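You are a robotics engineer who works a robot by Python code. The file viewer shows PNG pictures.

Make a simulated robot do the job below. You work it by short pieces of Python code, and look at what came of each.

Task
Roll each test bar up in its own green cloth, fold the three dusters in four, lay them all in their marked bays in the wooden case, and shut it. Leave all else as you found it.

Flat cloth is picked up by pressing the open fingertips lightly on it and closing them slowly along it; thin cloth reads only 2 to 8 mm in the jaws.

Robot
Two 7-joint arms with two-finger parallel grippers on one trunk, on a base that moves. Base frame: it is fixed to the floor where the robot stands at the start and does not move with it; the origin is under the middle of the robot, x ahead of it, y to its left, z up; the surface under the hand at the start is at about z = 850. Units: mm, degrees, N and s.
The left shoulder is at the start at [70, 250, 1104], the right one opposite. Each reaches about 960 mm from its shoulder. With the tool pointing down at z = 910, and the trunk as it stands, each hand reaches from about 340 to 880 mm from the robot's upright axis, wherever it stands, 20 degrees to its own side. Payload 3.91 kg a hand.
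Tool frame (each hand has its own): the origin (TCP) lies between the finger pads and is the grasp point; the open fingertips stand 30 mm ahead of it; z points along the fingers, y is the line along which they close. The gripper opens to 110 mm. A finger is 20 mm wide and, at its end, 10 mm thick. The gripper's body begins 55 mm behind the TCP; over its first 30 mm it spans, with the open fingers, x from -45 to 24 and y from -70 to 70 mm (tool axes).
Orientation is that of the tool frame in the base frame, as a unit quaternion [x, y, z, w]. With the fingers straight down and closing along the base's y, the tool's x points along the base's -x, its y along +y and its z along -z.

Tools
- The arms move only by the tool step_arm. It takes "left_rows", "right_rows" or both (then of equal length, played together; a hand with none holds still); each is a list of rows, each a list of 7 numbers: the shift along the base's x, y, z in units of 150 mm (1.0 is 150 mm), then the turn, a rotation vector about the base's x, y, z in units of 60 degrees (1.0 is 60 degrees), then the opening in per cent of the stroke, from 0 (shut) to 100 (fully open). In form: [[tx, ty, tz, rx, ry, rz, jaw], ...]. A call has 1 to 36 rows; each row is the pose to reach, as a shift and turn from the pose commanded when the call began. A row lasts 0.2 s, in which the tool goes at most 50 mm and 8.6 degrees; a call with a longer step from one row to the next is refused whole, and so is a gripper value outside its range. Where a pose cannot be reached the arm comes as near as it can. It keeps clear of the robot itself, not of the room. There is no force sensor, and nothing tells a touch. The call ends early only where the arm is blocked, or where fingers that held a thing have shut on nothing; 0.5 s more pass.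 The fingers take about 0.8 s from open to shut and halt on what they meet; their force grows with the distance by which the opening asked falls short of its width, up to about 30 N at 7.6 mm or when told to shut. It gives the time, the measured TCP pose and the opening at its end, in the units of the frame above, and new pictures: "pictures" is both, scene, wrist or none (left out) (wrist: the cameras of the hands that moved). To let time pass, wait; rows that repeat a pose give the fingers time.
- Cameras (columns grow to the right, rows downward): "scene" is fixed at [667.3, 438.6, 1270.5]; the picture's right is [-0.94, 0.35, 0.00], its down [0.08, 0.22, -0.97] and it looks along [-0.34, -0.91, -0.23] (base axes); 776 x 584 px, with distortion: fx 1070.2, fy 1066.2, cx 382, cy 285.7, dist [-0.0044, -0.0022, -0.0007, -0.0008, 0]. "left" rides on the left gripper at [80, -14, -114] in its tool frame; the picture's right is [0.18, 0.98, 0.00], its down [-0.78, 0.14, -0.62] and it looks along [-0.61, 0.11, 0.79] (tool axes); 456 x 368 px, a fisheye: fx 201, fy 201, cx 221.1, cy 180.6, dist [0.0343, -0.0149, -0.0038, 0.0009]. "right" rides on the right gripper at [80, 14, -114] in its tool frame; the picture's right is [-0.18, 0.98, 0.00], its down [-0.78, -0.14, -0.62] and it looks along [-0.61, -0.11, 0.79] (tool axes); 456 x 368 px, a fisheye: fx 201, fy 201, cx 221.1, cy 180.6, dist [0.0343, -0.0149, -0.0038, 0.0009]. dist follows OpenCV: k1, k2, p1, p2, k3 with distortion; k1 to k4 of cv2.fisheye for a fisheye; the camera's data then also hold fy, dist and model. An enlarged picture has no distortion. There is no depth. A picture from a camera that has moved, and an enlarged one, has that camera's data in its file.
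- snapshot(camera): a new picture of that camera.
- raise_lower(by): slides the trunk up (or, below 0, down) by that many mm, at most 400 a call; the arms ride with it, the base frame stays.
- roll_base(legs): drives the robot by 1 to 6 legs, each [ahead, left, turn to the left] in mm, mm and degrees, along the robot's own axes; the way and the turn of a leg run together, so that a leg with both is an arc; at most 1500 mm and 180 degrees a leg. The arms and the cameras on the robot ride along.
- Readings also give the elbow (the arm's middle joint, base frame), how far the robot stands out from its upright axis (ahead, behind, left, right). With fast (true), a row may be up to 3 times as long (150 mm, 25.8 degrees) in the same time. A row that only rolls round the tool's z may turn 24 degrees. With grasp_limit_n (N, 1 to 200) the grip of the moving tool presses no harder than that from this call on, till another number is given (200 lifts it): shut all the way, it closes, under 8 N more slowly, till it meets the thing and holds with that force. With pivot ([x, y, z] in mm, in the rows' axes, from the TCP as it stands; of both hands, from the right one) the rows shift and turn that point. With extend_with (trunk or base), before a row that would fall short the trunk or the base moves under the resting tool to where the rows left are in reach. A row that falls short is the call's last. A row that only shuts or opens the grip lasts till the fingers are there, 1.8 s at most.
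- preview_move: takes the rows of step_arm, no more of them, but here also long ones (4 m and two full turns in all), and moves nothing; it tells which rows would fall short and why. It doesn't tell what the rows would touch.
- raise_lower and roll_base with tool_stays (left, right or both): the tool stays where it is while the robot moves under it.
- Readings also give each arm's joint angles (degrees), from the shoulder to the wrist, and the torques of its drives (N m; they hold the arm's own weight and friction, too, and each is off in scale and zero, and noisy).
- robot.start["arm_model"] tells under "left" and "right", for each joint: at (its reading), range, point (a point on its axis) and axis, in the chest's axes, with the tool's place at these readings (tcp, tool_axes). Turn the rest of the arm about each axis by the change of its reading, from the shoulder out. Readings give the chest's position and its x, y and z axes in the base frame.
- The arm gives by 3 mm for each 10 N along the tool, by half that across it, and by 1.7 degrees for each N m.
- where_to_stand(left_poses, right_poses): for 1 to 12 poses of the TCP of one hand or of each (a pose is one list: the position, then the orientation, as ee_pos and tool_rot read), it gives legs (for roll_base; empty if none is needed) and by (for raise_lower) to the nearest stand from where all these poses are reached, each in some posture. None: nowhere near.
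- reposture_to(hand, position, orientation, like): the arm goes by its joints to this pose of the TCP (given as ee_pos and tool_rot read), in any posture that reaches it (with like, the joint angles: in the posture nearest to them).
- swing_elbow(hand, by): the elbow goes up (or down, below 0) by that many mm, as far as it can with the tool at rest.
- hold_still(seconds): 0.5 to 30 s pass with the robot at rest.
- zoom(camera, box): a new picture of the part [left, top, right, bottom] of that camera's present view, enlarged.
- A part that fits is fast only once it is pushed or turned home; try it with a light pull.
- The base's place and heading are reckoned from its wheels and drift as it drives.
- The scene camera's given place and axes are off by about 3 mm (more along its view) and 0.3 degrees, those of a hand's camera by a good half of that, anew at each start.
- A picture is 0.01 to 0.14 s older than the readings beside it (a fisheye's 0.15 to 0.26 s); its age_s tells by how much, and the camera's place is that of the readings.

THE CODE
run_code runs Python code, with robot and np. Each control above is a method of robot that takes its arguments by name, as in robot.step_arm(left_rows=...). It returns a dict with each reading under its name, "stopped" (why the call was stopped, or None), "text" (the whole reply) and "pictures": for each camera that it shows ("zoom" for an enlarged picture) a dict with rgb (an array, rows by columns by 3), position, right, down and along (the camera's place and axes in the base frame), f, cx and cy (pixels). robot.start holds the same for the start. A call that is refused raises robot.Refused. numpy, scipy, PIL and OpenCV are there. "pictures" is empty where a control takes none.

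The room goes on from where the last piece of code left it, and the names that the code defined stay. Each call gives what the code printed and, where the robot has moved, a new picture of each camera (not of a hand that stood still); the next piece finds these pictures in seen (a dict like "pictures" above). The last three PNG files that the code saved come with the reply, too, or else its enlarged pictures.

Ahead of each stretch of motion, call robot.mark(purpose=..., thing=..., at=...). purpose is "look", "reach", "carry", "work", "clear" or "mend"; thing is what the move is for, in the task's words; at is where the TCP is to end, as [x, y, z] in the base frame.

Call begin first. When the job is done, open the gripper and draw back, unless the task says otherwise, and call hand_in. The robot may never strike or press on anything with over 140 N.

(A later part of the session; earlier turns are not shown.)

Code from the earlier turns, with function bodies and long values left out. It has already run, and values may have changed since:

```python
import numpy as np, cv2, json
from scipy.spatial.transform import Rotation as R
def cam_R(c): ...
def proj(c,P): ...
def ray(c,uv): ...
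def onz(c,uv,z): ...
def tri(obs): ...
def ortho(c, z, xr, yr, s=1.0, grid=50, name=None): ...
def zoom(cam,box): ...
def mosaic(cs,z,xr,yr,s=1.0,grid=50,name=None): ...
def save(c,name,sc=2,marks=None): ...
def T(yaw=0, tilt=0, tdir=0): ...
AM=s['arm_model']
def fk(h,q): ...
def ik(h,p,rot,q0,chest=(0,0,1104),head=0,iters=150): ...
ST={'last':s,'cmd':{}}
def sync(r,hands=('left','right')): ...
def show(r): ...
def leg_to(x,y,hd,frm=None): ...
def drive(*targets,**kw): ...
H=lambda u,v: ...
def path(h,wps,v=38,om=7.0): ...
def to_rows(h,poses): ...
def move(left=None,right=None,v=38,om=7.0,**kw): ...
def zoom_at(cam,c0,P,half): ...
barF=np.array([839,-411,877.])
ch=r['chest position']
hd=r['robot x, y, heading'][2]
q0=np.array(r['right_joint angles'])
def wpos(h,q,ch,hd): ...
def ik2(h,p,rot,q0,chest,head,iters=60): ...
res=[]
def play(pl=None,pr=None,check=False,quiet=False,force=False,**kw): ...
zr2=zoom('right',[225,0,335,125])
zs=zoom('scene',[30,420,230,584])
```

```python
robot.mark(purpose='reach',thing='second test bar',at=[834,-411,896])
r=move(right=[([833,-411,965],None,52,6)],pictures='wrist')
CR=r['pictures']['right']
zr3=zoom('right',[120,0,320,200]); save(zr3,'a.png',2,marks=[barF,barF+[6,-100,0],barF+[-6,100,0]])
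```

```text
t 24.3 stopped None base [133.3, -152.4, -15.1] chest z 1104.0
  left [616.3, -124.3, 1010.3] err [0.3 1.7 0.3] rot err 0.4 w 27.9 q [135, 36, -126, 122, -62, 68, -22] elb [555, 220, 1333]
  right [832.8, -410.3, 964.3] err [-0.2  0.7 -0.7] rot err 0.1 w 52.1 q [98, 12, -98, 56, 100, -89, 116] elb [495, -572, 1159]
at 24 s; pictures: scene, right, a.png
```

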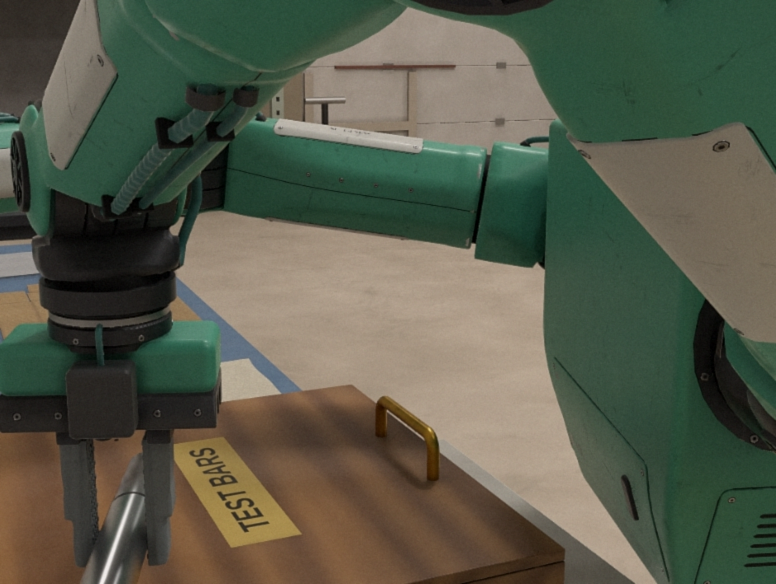

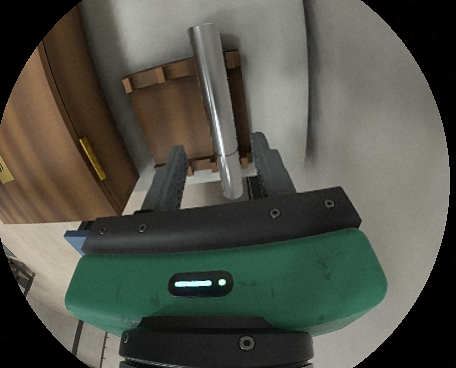

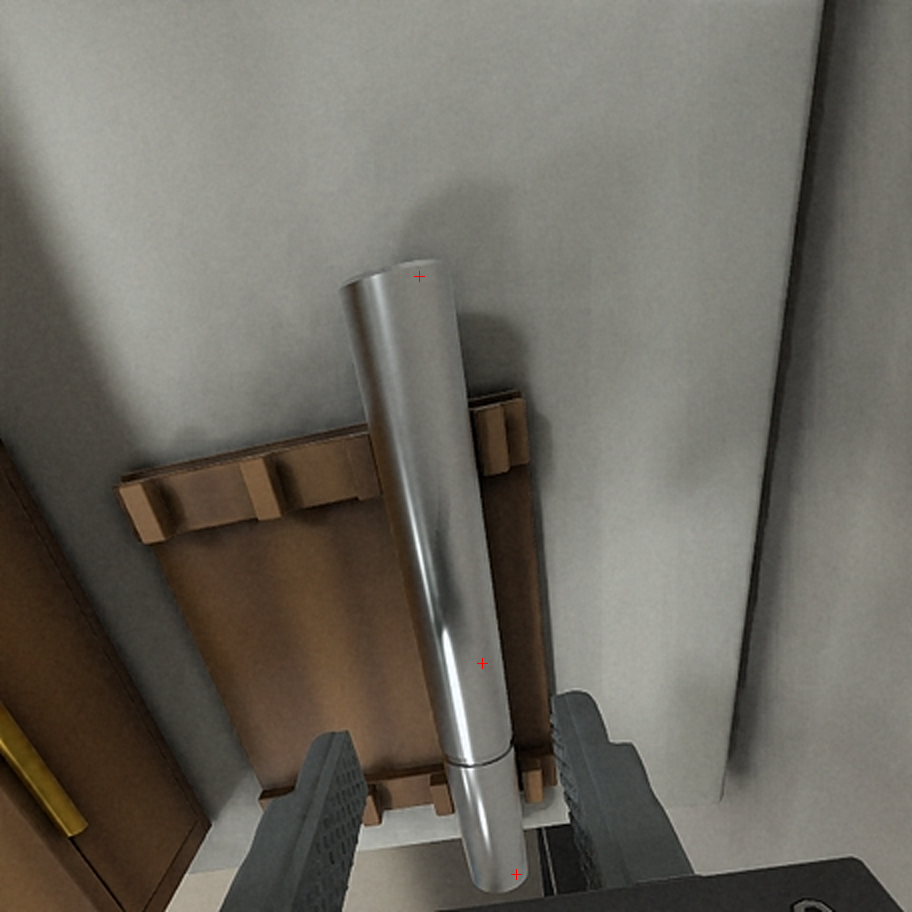

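```python
print(tri([(zr3,H(479,752)),(zr2,H(398,643))]),tri([(zr3,H(499,876)),(zr2,H(384,855))]))
print('table corner',tri([(zr3,H(722,801)),(zr2,H(636,781))]))
for z in (873,877,881): print(z,onz(zr3,[H(341,288),H(452,264),H(471,880),H(527,874)],z).round(1).tolist())
```

```text
(array([ 833.7, -443.4,  880.4]), array([1.2, 1.2])) (array([ 837.2, -512.5,  875.9]), array([0.3, 0.3]))
table corner (array([ 947.5, -508.1,  839.4]), array([0.5, 0.5]))
873 [[812.7, -310.4, 873.0], [841.3, -309.3, 873.0], [823.9, -515.8, 873.0], [850.0, -515.0, 873.0]]
877 [[813.2, -310.8, 877.0], [841.3, -309.8, 877.0], [824.2, -512.2, 877.0], [849.8, -511.4, 877.0]]
881 [[813.8, -311.2, 881.0], [841.3, -310.2, 881.0], [824.6, -508.6, 881.0], [849.7, -507.8, 881.0]]
at 24 s; pictures: none, as the robot has not moved
```

```python
barF=np.array([832.5,-411.5,876.])
r=move(right=[(barF+[0,0,19],T(-87),52,5),(None,None,0,1)])
if r['right_width']>20:
    robot.mark(purpose='carry',thing='second test bar',at=[539,-453,1010])
    r=move(right=[(barF+[-5,0,85],None,0,4),([770,-420,1005],None,0,3),([539,-453,1012],T(-105),0,7)],pictures='wrist')
```

```text
t 26.2 stopped None base [133.3, -152.4, -15.1] chest z 1103.7
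  left [616.5, -124.1, 1010.3] err [0.5 1.9 0.3] rot err 0.4 w 27.9 q [135, 36, -126, 122, -62, 68, -22] elb [555, 220, 1333]
  right [833.1, -412.0, 894.3] err [ 0.6 -0.5 -0.7] rot err 0.4 w 27.9 q [94, 12, -100, 57, 98, -84, 116] elb [497, -575, 1125]
t 29.4 stopped None base [133.3, -152.4, -15.0] chest z 1103.3
  left [616.8, -125.2, 1010.0] err [0.8 0.8 0. ] rot err 0.4 w 27.9 q [135, 36, -126, 122, -62, 68, -22] elb [556, 220, 1332]
  right [538.7, -453.7, 1012.1] err [-0.3 -0.7  0.1] rot err 0.2 w 27.9 q [110, 48, -98, 121, 106, -90, 162] elb [317, -753, 1201]
at 29 s; pictures: scene, right
```

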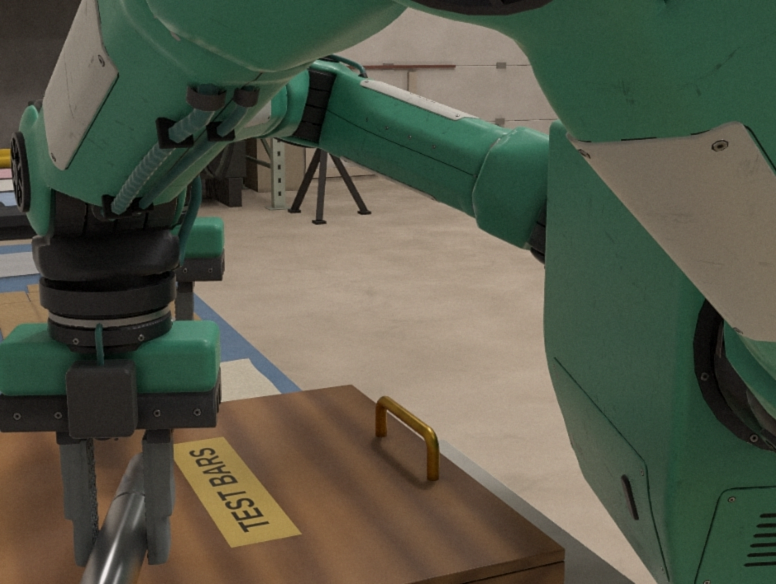

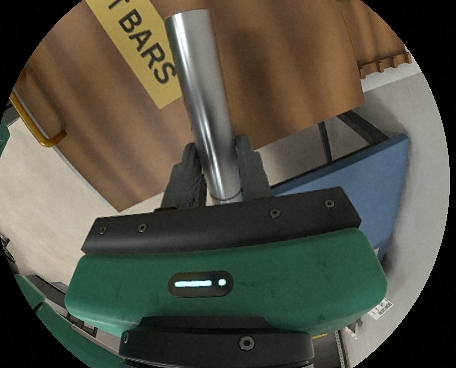

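```python
robot.mark(purpose='carry',thing='test bars',at=[248,517,1012])
r=drive((-230,680,2.7))
```

```text
t 34.5 stopped None base [-234.6, 680.0, 3.7] chest z 1103.5
  left [216.7, 863.1, 1010.2] err [0. 0. 0.] rot err 0.0 w 27.9 q [135, 36, -126, 122, -62, 68, -22] elb [49, 1170, 1332]
  right [248.3, 526.7, 1011.8] err [0. 0. 0.] rot err 0.0 w 27.9 q [110, 48, -98, 121, 106, -90, 162] elb [134, 172, 1201]
at 35 s; pictures: scene, right, left
```

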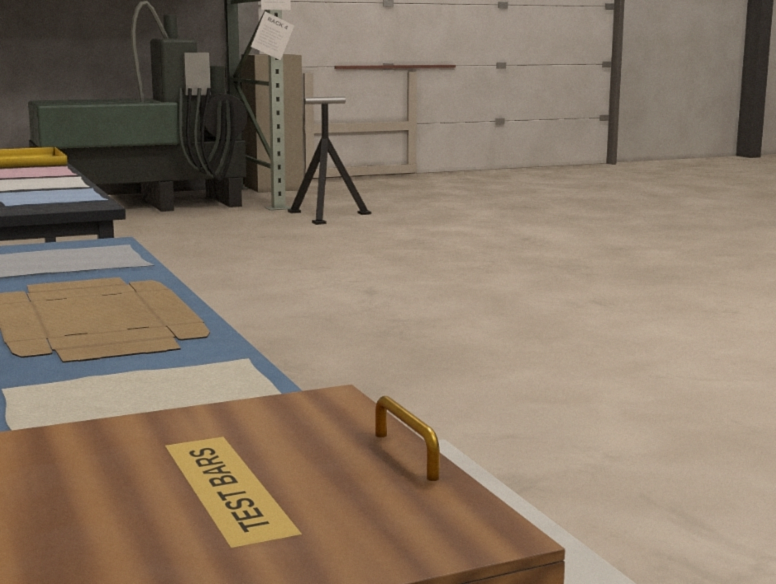

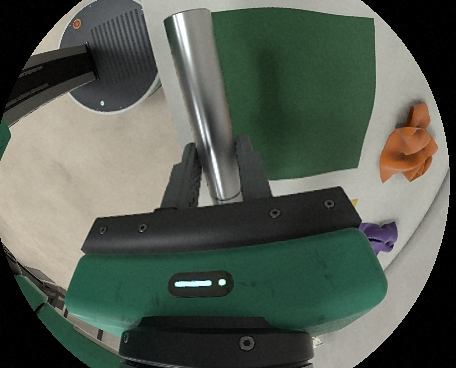

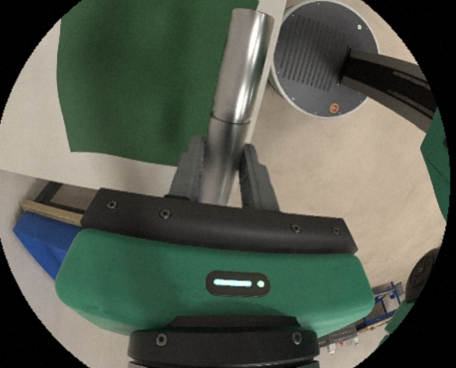

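```python
def views(cam,boxes=None):
    c=robot.snapshot(camera=cam)['pictures'][cam]
    if boxes is None: boxes=[[0,0,456,200],[110,0,230,110],[220,0,340,110],[30,40,140,150],[310,40,420,150],[130,90,310,210],[30,120,150,220],[300,110,420,220],[140,0,310,60]]
    return [c]+[zoom(cam,b) for b in boxes]
VL=views('left');VR=views('right')
print([round(c['f']) for c in VL])
ZT=845
mosaic(VL,ZT,(100,620),(560,1120),1.6,50,'a.png');mosaic(VR,ZT,(100,800),(250,850),1.4,50,'b.png');
```

```text
[201, 106, 422, 406, 230, 230, 445, 432, 390, 361]
at 35 s; pictures: a.png, b.png
```

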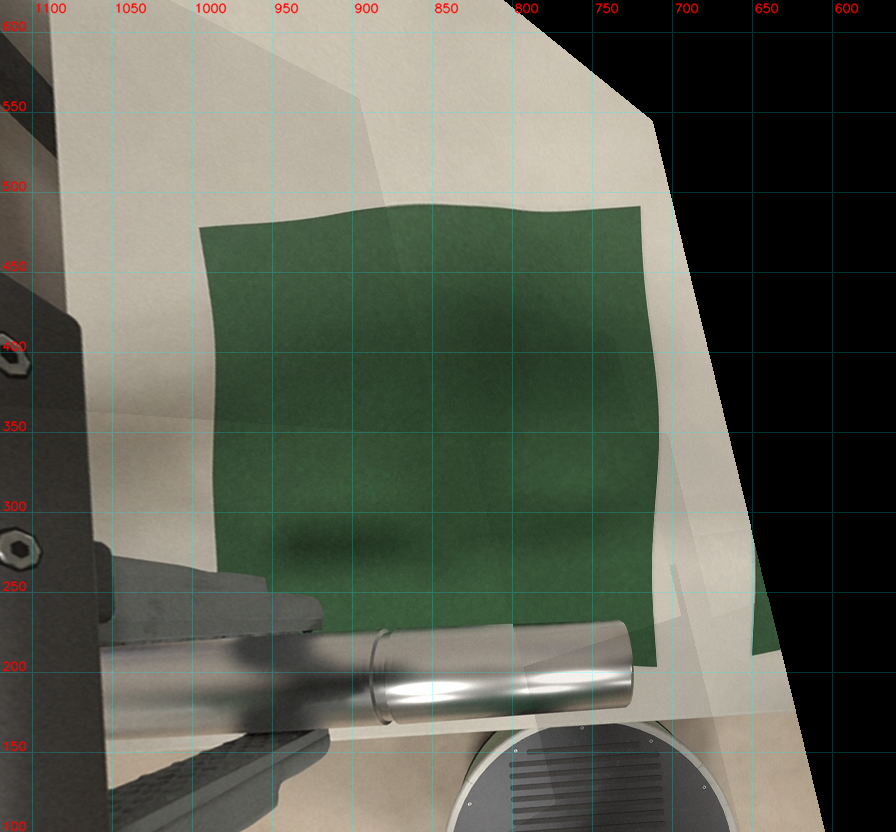

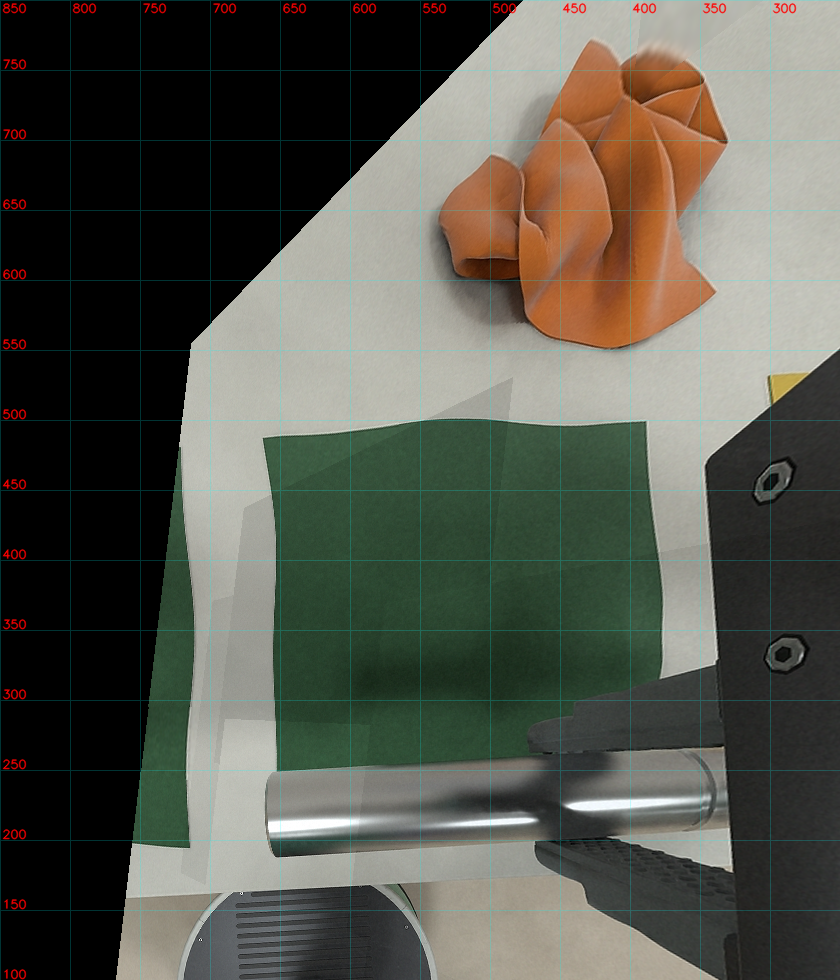

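```python
robot.mark(purpose='carry',thing='test bars',at=[262,518,880])
r=move([([259,851,900],T(91.5),0,6)],[([262,517,900],T(-88.7),0,6)])
print(r['left_joint torques'],r['right_joint torques'])
VL2=views('left');VR2=views('right')
mosaic(VL2,ZT,(130,560),(640,1040),2,50,'a.png');mosaic(VR2,ZT,(130,560),(330,730),2,50,'b.png');
```

```text
t 37.0 stopped None base [-234.6, 680.0, 3.7] chest z 1101.1
  left [258.9, 850.5, 899.4] err [-0.1 -0.5 -0.6] rot err 0.0 w 27.9 q [120, 31, -128, 116, -74, 61, -20] elb [116, 1147, 1266]
  right [262.1, 518.6, 900.2] err [0.1 1.6 0.2] rot err 0.4 w 27.9 q [101, 48, -105, 121, 93, -81, 164] elb [144, 171, 1151]
[25.98, -1.89, 10.02, -3.16, -0.08, -0.1, -0.01] [22.03, -1.29, 11.77, -0.93, 0.0, 0.13, 0.13]
at 37 s; pictures: scene, right, left, a.png, b.png
```

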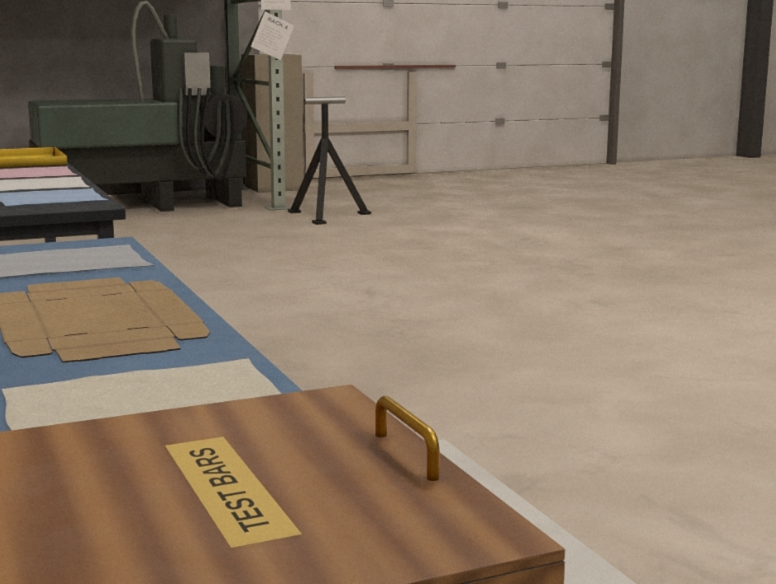

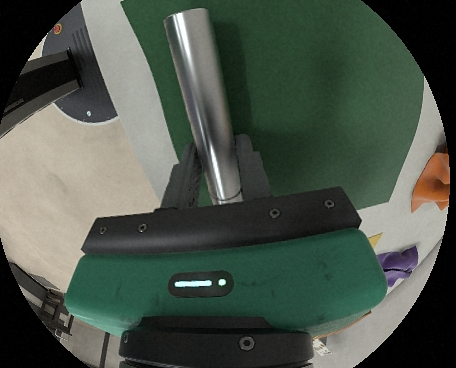

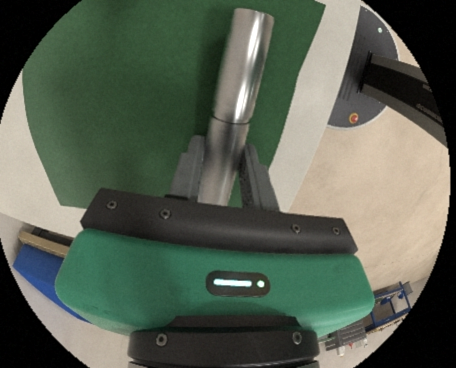

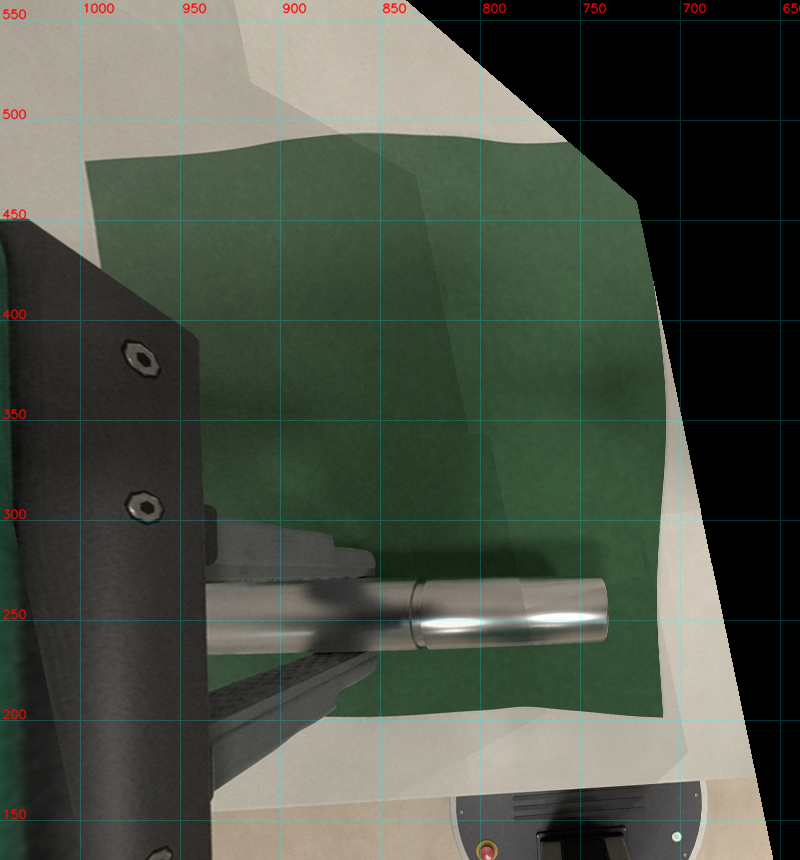

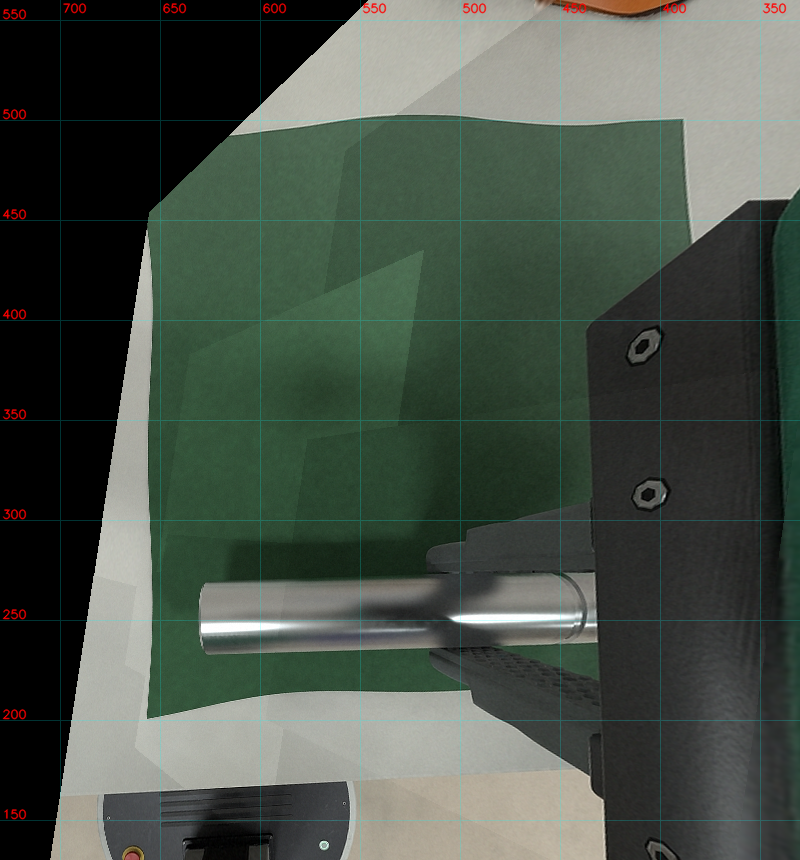

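```python
def unmos(cs,pt,z):
    # ortho point -> (camera, pixel)
    c=cs[0]; return c,proj(c,[pt[0],pt[1],z])[0]
def corner(cs,pt,z,hue='g',rad=12):
    im=mosaic(cs,z,(pt[0]-rad,pt[0]+rad),(pt[1]-rad,pt[1]+rad),6,0)
    g=cv2.cvtColor(im,cv2.COLOR_RGB2GRAY).astype(np.float32); g=cv2.GaussianBlur(g,(0,0),3)
    p=cv2.cornerSubPix(g,np.array([[[rad*6.,rad*6.]]],np.float32),(30,30),(-1,-1),(3,100,0.01))[0,0]
    return np.array([pt[0]+rad-p[1]/6,pt[1]+rad-p[0]/6])
for V1,V2,pts in ((VL,VL2,[((478,996),(479,998)),((204,710),(202,709))]),(VR,VR2,[((499,389),(500,388))])):
    for a,b in pts:
        A=corner(V1,a,ZT);B=corner(V2,b,ZT); print(A,B,tri([unmos(V1,A,ZT),unmos(V2,B,ZT)]))
# finger tips in the pictures against their told place
def tips(h,r=None):
    r=r or ST['last']; p=np.array(r[h+'_ee_pos']); Rt=R.from_quat(r[h+'_tool_rot']); w=r[h+'_width']/2
    return p+Rt.apply([[sx*10,sy*yy,30] for sx in (1,-1) for sy in (1,-1) for yy in (w,w+10)])
zl=zoom('left',[170,110,280,190]); save(zl,'a.png',2,marks=tips('left'))
zr=zoom('right',[165,105,275,190]); save(zr,'b.png',2,marks=tips('right'))
```

```text
[478.05923 995.89984] [479.57507 997.85364] (array([475.7, 993.7, 848. ]), array([0.2, 0.2]))
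[203.50755 709.7006 ] [201.50682 708.6314 ] (array([204.3, 711.4, 851.8]), array([0.2, 0.2]))
[499.45978 388.65738] [500.7375  388.62018] (array([498.3, 390.2, 846.6]), array([0.5, 0.5]))
at 37 s; pictures: a.png, b.png
```

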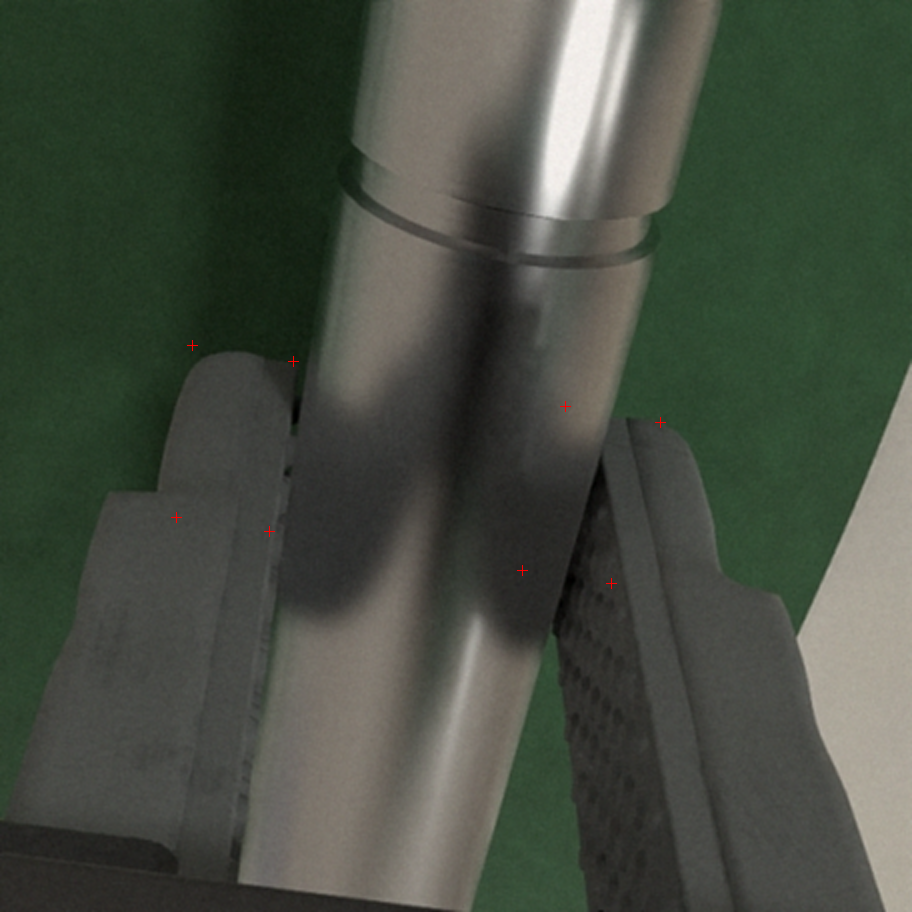

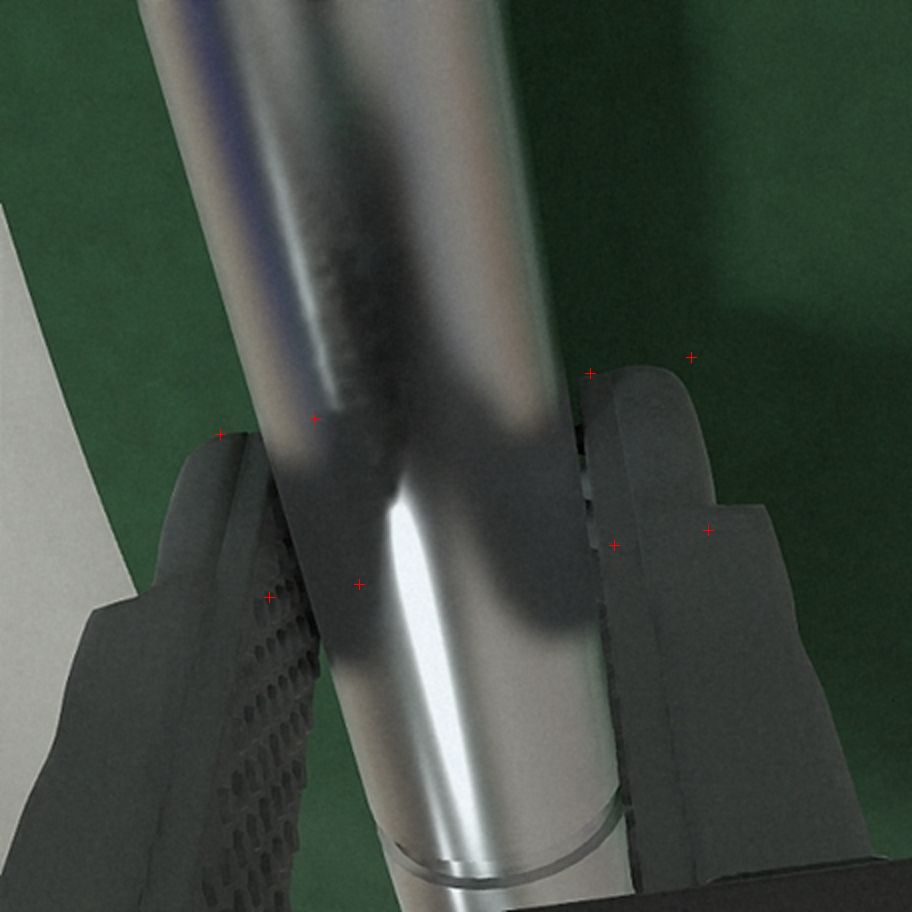

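```python
def force(h,r,r0):
    # rough force on the tool from the change of joint torques between two near postures
    q=r[h+'_joint angles']; t,Rt,pts,axs=fk(h,q); J=np.cross(axs,t-pts)/1000
    d=np.array(r[h+'_joint torques'])-np.array(r0[h+'_joint torques'])
    F=np.linalg.lstsq(J,-d,rcond=None)[0]
    return R.from_euler('z',r['robot x, y, heading'][2],degrees=True).apply(F).round(1)
r0=ST['last']
r=move([([259,850,882],None,0,4)],[([263,518,882],None,0,4)])
print(r['left_joint torques'],r['right_joint torques']); print(force('left',r,r0),force('right',r,r0))
```

```text
t 38.2 stopped None base [-234.6, 680.0, 3.7] chest z 1104.0
  left [259.7, 849.4, 880.7] err [ 0.7 -0.6 -1.3] rot err 0.2 w 27.9 q [116, 32, -126, 115, -78, 62, -18] elb [125, 1152, 1244]
  right [262.9, 518.7, 881.6] err [-0.1  0.7 -0.4] rot err 0.4 w 27.9 q [99, 48, -106, 120, 91, -79, 164] elb [147, 172, 1144]
[26.23, -1.19, 10.22, -2.35, -0.06, -0.17, -0.03] [22.91, -0.34, 11.82, -0.46, 0.12, 0.09, 0.13]
[ 2.  -1.1 -1.9] [ 1.6  2.4 -2.7]
at 38 s; pictures: scene, right, left
```

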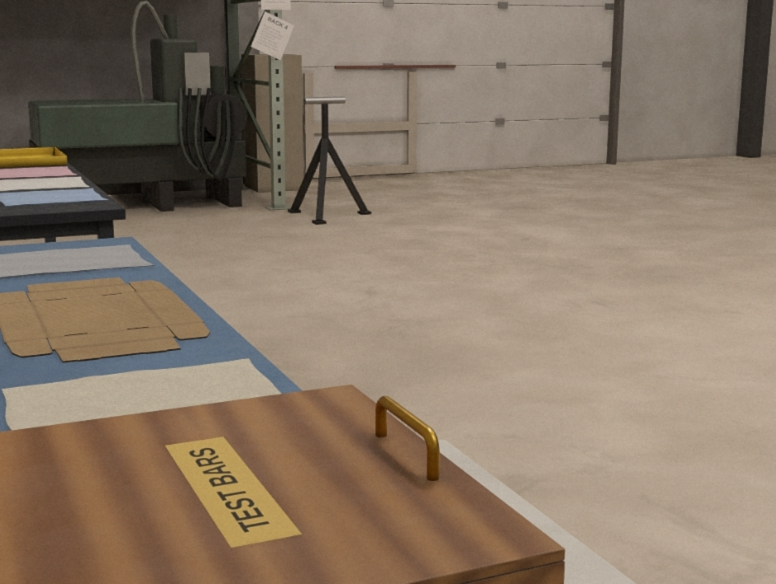

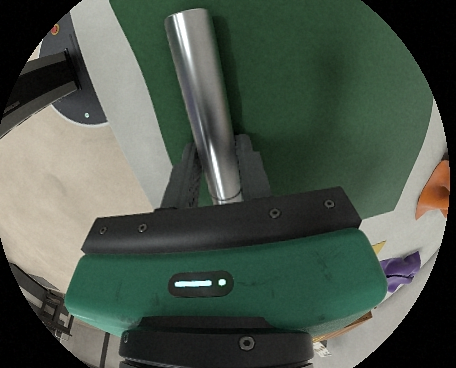

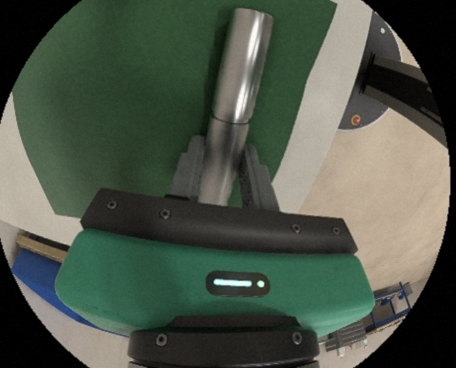

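```python
r0=ST['last']; zs={'left':882,'right':882}; done={'left':False,'right':False}
for i in range(3):
    for h in zs:
        if not done[h]: zs[h]-=3
    r=move([([259,850,zs['left']],None,0,1)],[([263,518,zs['right']],None,0,1)],quiet=True)
    for h in zs:
        F=force(h,r,r0); print(h,zs[h],r[h+'_ee_pos'],F)
        if F[2]>3: done[h]=True
    if all(done.values()): break
```

```text
left 879 [259.2, 849.1, 880.4] [-1.5  2.4  8.1]
right 879 [262.2, 519.2, 880.5] [-0.8 -2.7  7.9]
at 39 s; pictures: scene
```

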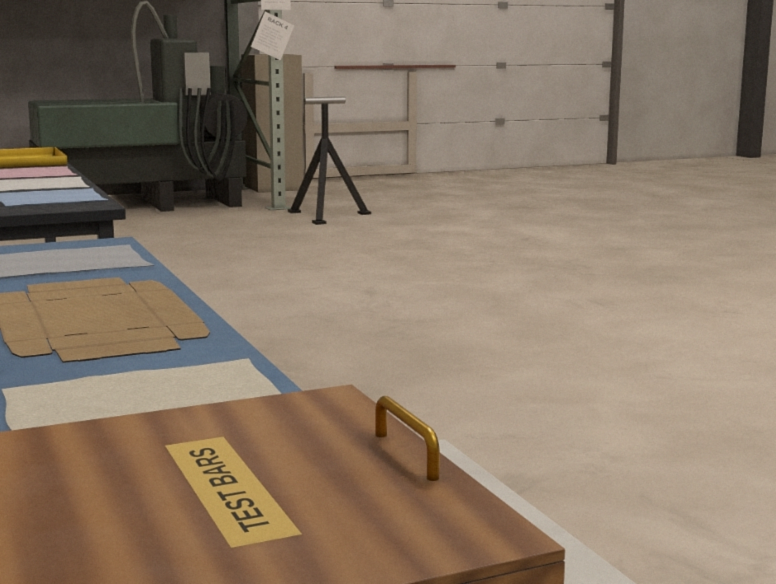

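```python
robot.mark(purpose='clear',thing='test bars',at=[263,518,882])
ST['cmd']['left'][2]=22; ST['cmd']['right'][2]=22
r=move([([259,850,881],None,32,2),([259,850,883],None,42,2)],[([263,518,881],None,32,2),([263,518,883],None,42,2)],pictures='wrist')
```

```text
t 39.9 stopped None base [-234.6, 680.0, 3.7] chest z 1104.1
  left [259.5, 849.4, 881.8] err [ 0.5 -0.6 -1.2] rot err 0.3 w 42.2 q [115, 32, -126, 115, -78, 62, -19] elb [125, 1152, 1243]
  right [262.4, 519.4, 882.9] err [-0.6  1.4 -0.1] rot err 0.2 w 42.2 q [99, 48, -106, 120, 90, -79, 164] elb [147, 173, 1143]
at 40 s; pictures: scene, right, left
```

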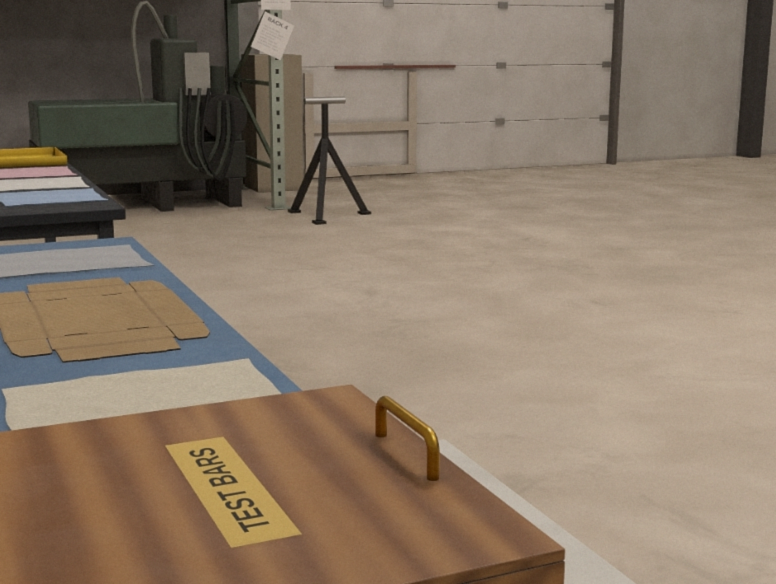

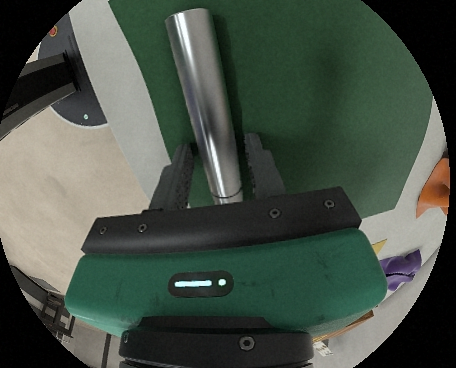

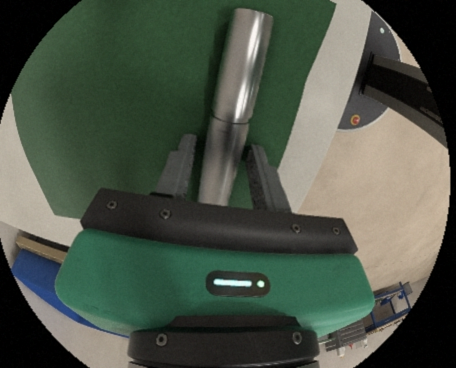

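```python
robot.mark(purpose='reach',thing='green cloth',at=[225,398,878])
L=[([259,850,930],None,42,3),([226,634,915],T(136),32,8)]
Rr=[([263,518,930],None,42,3),([226,398,920],T(46),32,16)]
r=move(L,Rr,om=8)
VL=views('left');VR=views('right')
ZT=848
mosaic(VL,ZT,(150,400),(480,740),3,25,'a.png');mosaic(VR,ZT,(150,400),(300,560),3,25,'b.png');
```

```text
t 45.5 stopped None base [-234.6, 680.0, 3.7] chest z 1103.7
  left [226.3, 632.2, 914.3] err [ 0.3 -1.8 -0.7] rot err 0.4 w 33.1 q [119, 2, -119, 104, -65, 59, 40] elb [172, 951, 1290]
  right [225.3, 398.9, 920.5] err [-0.7  0.9  0.5] rot err 0.4 w 33.2 q [102, 69, -102, 128, 93, -87, 16] elb [34, 83, 1133]
at 46 s; pictures: scene, right, left, a.png, b.png
```

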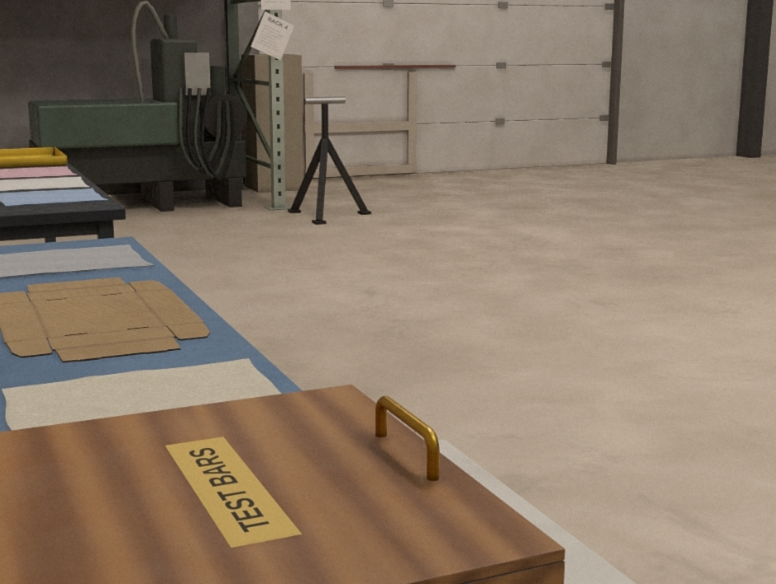

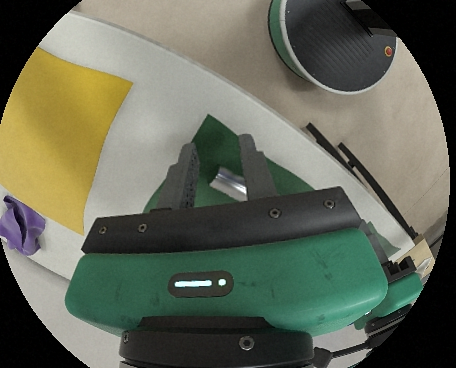

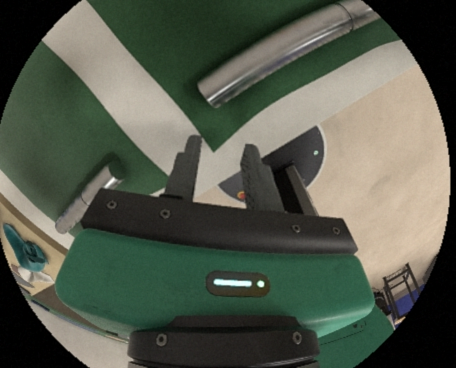

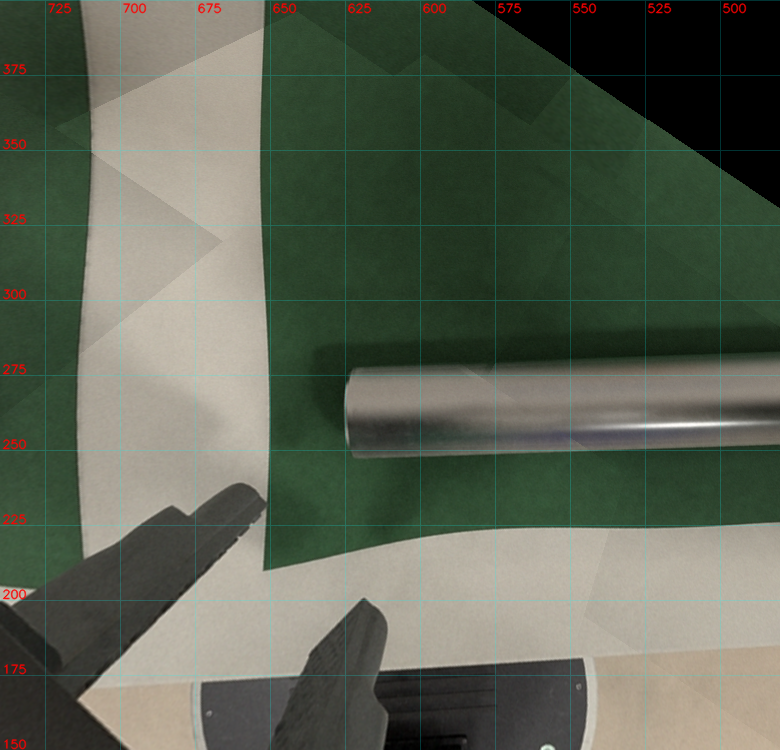

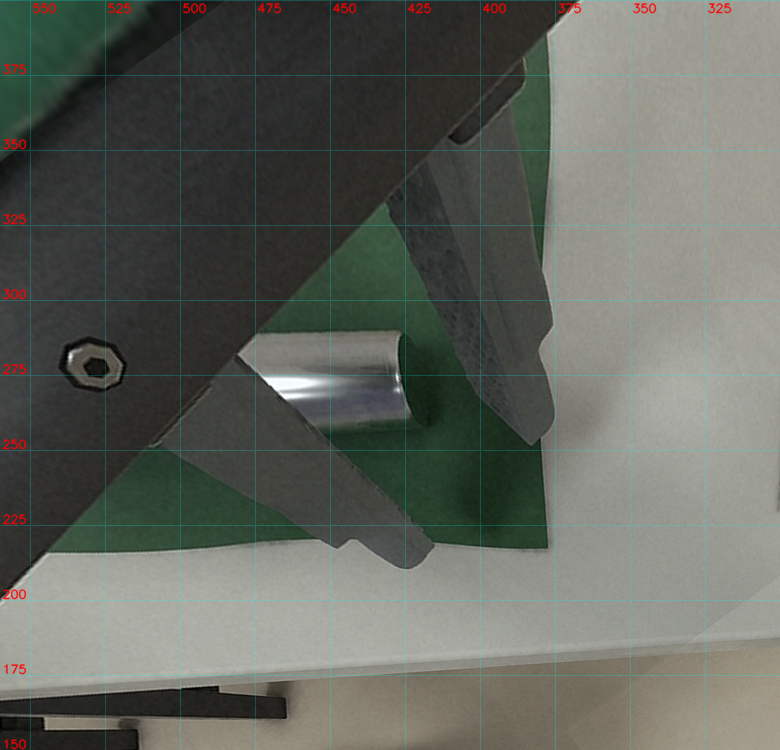

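```python
pL=np.array([231.5,634]);pR=np.array([234.5,395])
r0=move([([*pL,884],T(140),28,4)],[([*pR,884],T(45),28,4)],quiet=True)
r=move([([*pL,877],None,None,2)],[([*pR,877],None,None,2)])
print(force('left',r,r0),force('right',r,r0))
```

```text
t 47.7 stopped None base [-234.6, 680.0, 3.7] chest z 1104.1
  left [231.1, 632.7, 878.4] err [-0.4 -1.3  1.4] rot err 0.3 w 27.0 q [116, 0, -122, 103, -67, 56, 45] elb [182, 942, 1271]
  right [233.4, 395.9, 878.9] err [-1.1  0.9  1.9] rot err 0.3 w 27.2 q [97, 68, -103, 126, 88, -83, 16] elb [38, 84, 1119]
[-2.2  0.3  7.3] [ 0.2 -0.5  5.5]
at 48 s; pictures: scene, right, left
```

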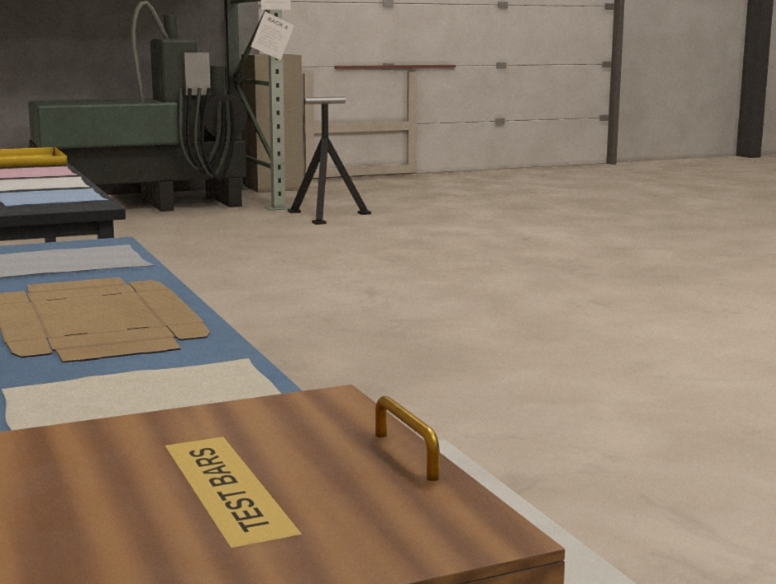

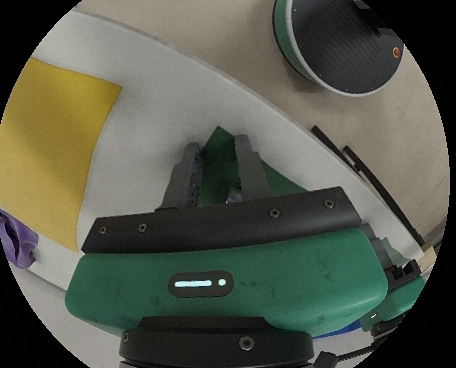

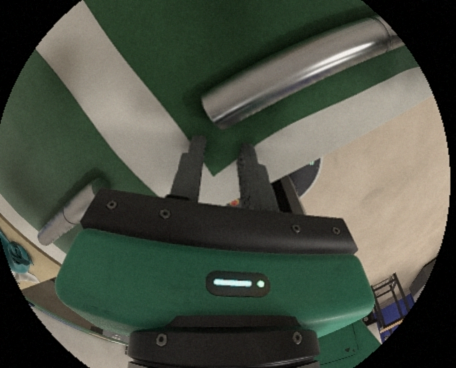

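```python
r=move([(None,None,0,6)],[(None,None,0,6)])
zl=zoom('left',[160,90,290,200]);zr=zoom('right',[155,90,285,200])
save(np.hstack([zl['rgb'],zr['rgb']]),'a.png',1.6)
```

```text
t 49.9 stopped None base [-234.6, 680.0, 3.7] chest z 1103.8
  left [231.4, 632.5, 878.4] err [-0.1 -1.5  1.4] rot err 0.4 w 1.9 q [116, 0, -122, 103, -68, 56, 45] elb [181, 941, 1272]
  right [233.3, 396.4, 878.9] err [-1.2  1.4  1.9] rot err 0.3 w 0.0 q [96, 68, -103, 126, 88, -82, 16] elb [37, 84, 1118]
at 50 s; pictures: scene, right, left, a.png
```

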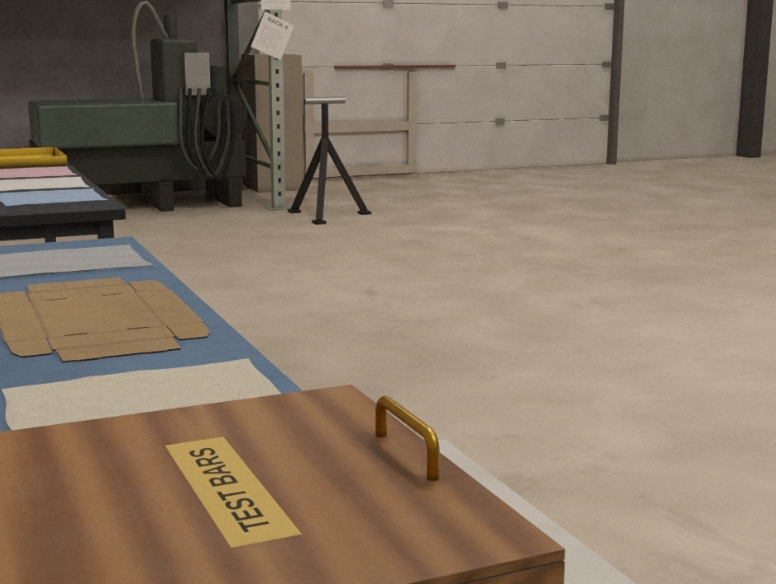

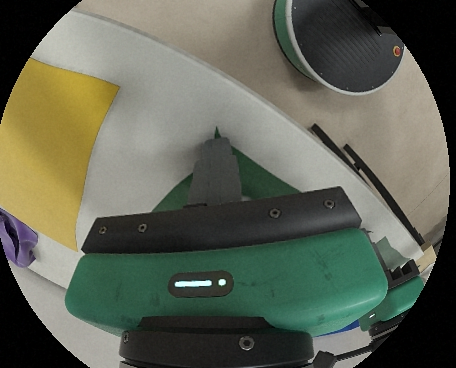

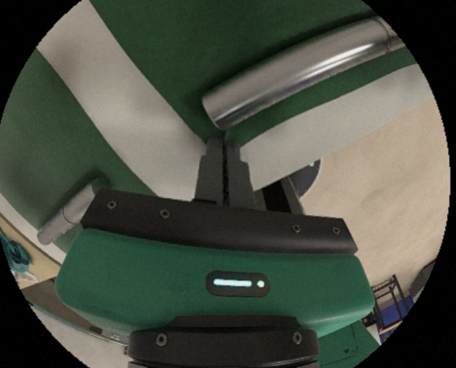

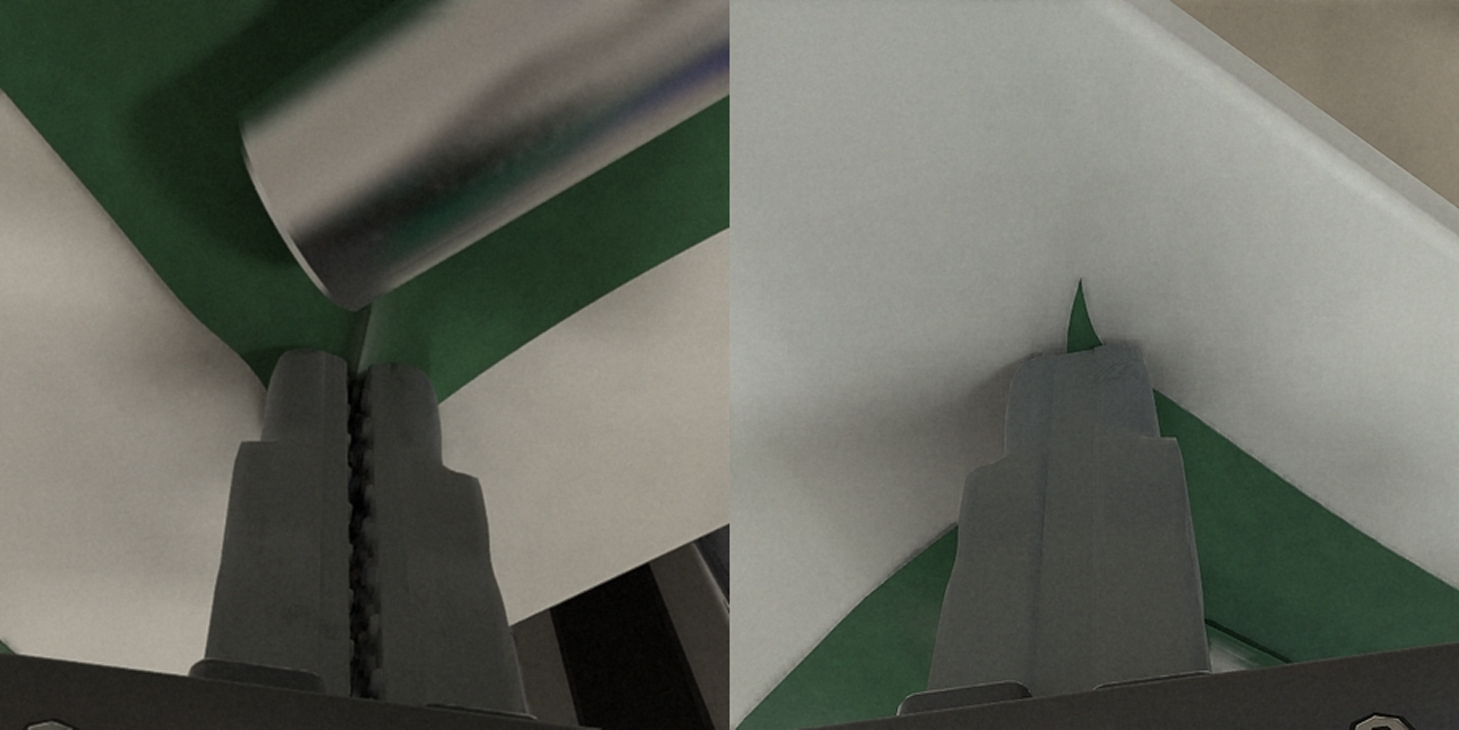

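```python
Z0=878.5
robot.mark(purpose='work',thing='green cloth',at=[330,395,890])
prof=[(7,20,3),(22,36,4),(48,43,4)]
r=move([([pL[0]+dx,pL[1]+0.5,Z0+h],None,0,n) for dx,h,n in prof],[([pR[0]+dx,pR[1]+1.5,Z0+h],None,0,n) for dx,h,n in prof])
zl=zoom('left',[150,0,400,200]);zr=zoom('right',[120,70,340,220])
save(np.hstack([zl['rgb'],zr['rgb']]),'a.png',1.6)
```

```text
t 52.7 stopped None base [-234.6, 680.0, 3.7] chest z 1102.9
  left [279.7, 633.1, 920.8] err [ 0.2 -1.4 -0.7] rot err 0.3 w 1.9 q [117, 2, -119, 96, -62, 62, 36] elb [178, 952, 1278]
  right [281.3, 397.3, 921.9] err [-1.2  0.8  0.4] rot err 0.3 w 0.0 q [101, 64, -101, 118, 93, -86, 12] elb [61, 98, 1135]
at 53 s; pictures: scene, right, left, a.png
```

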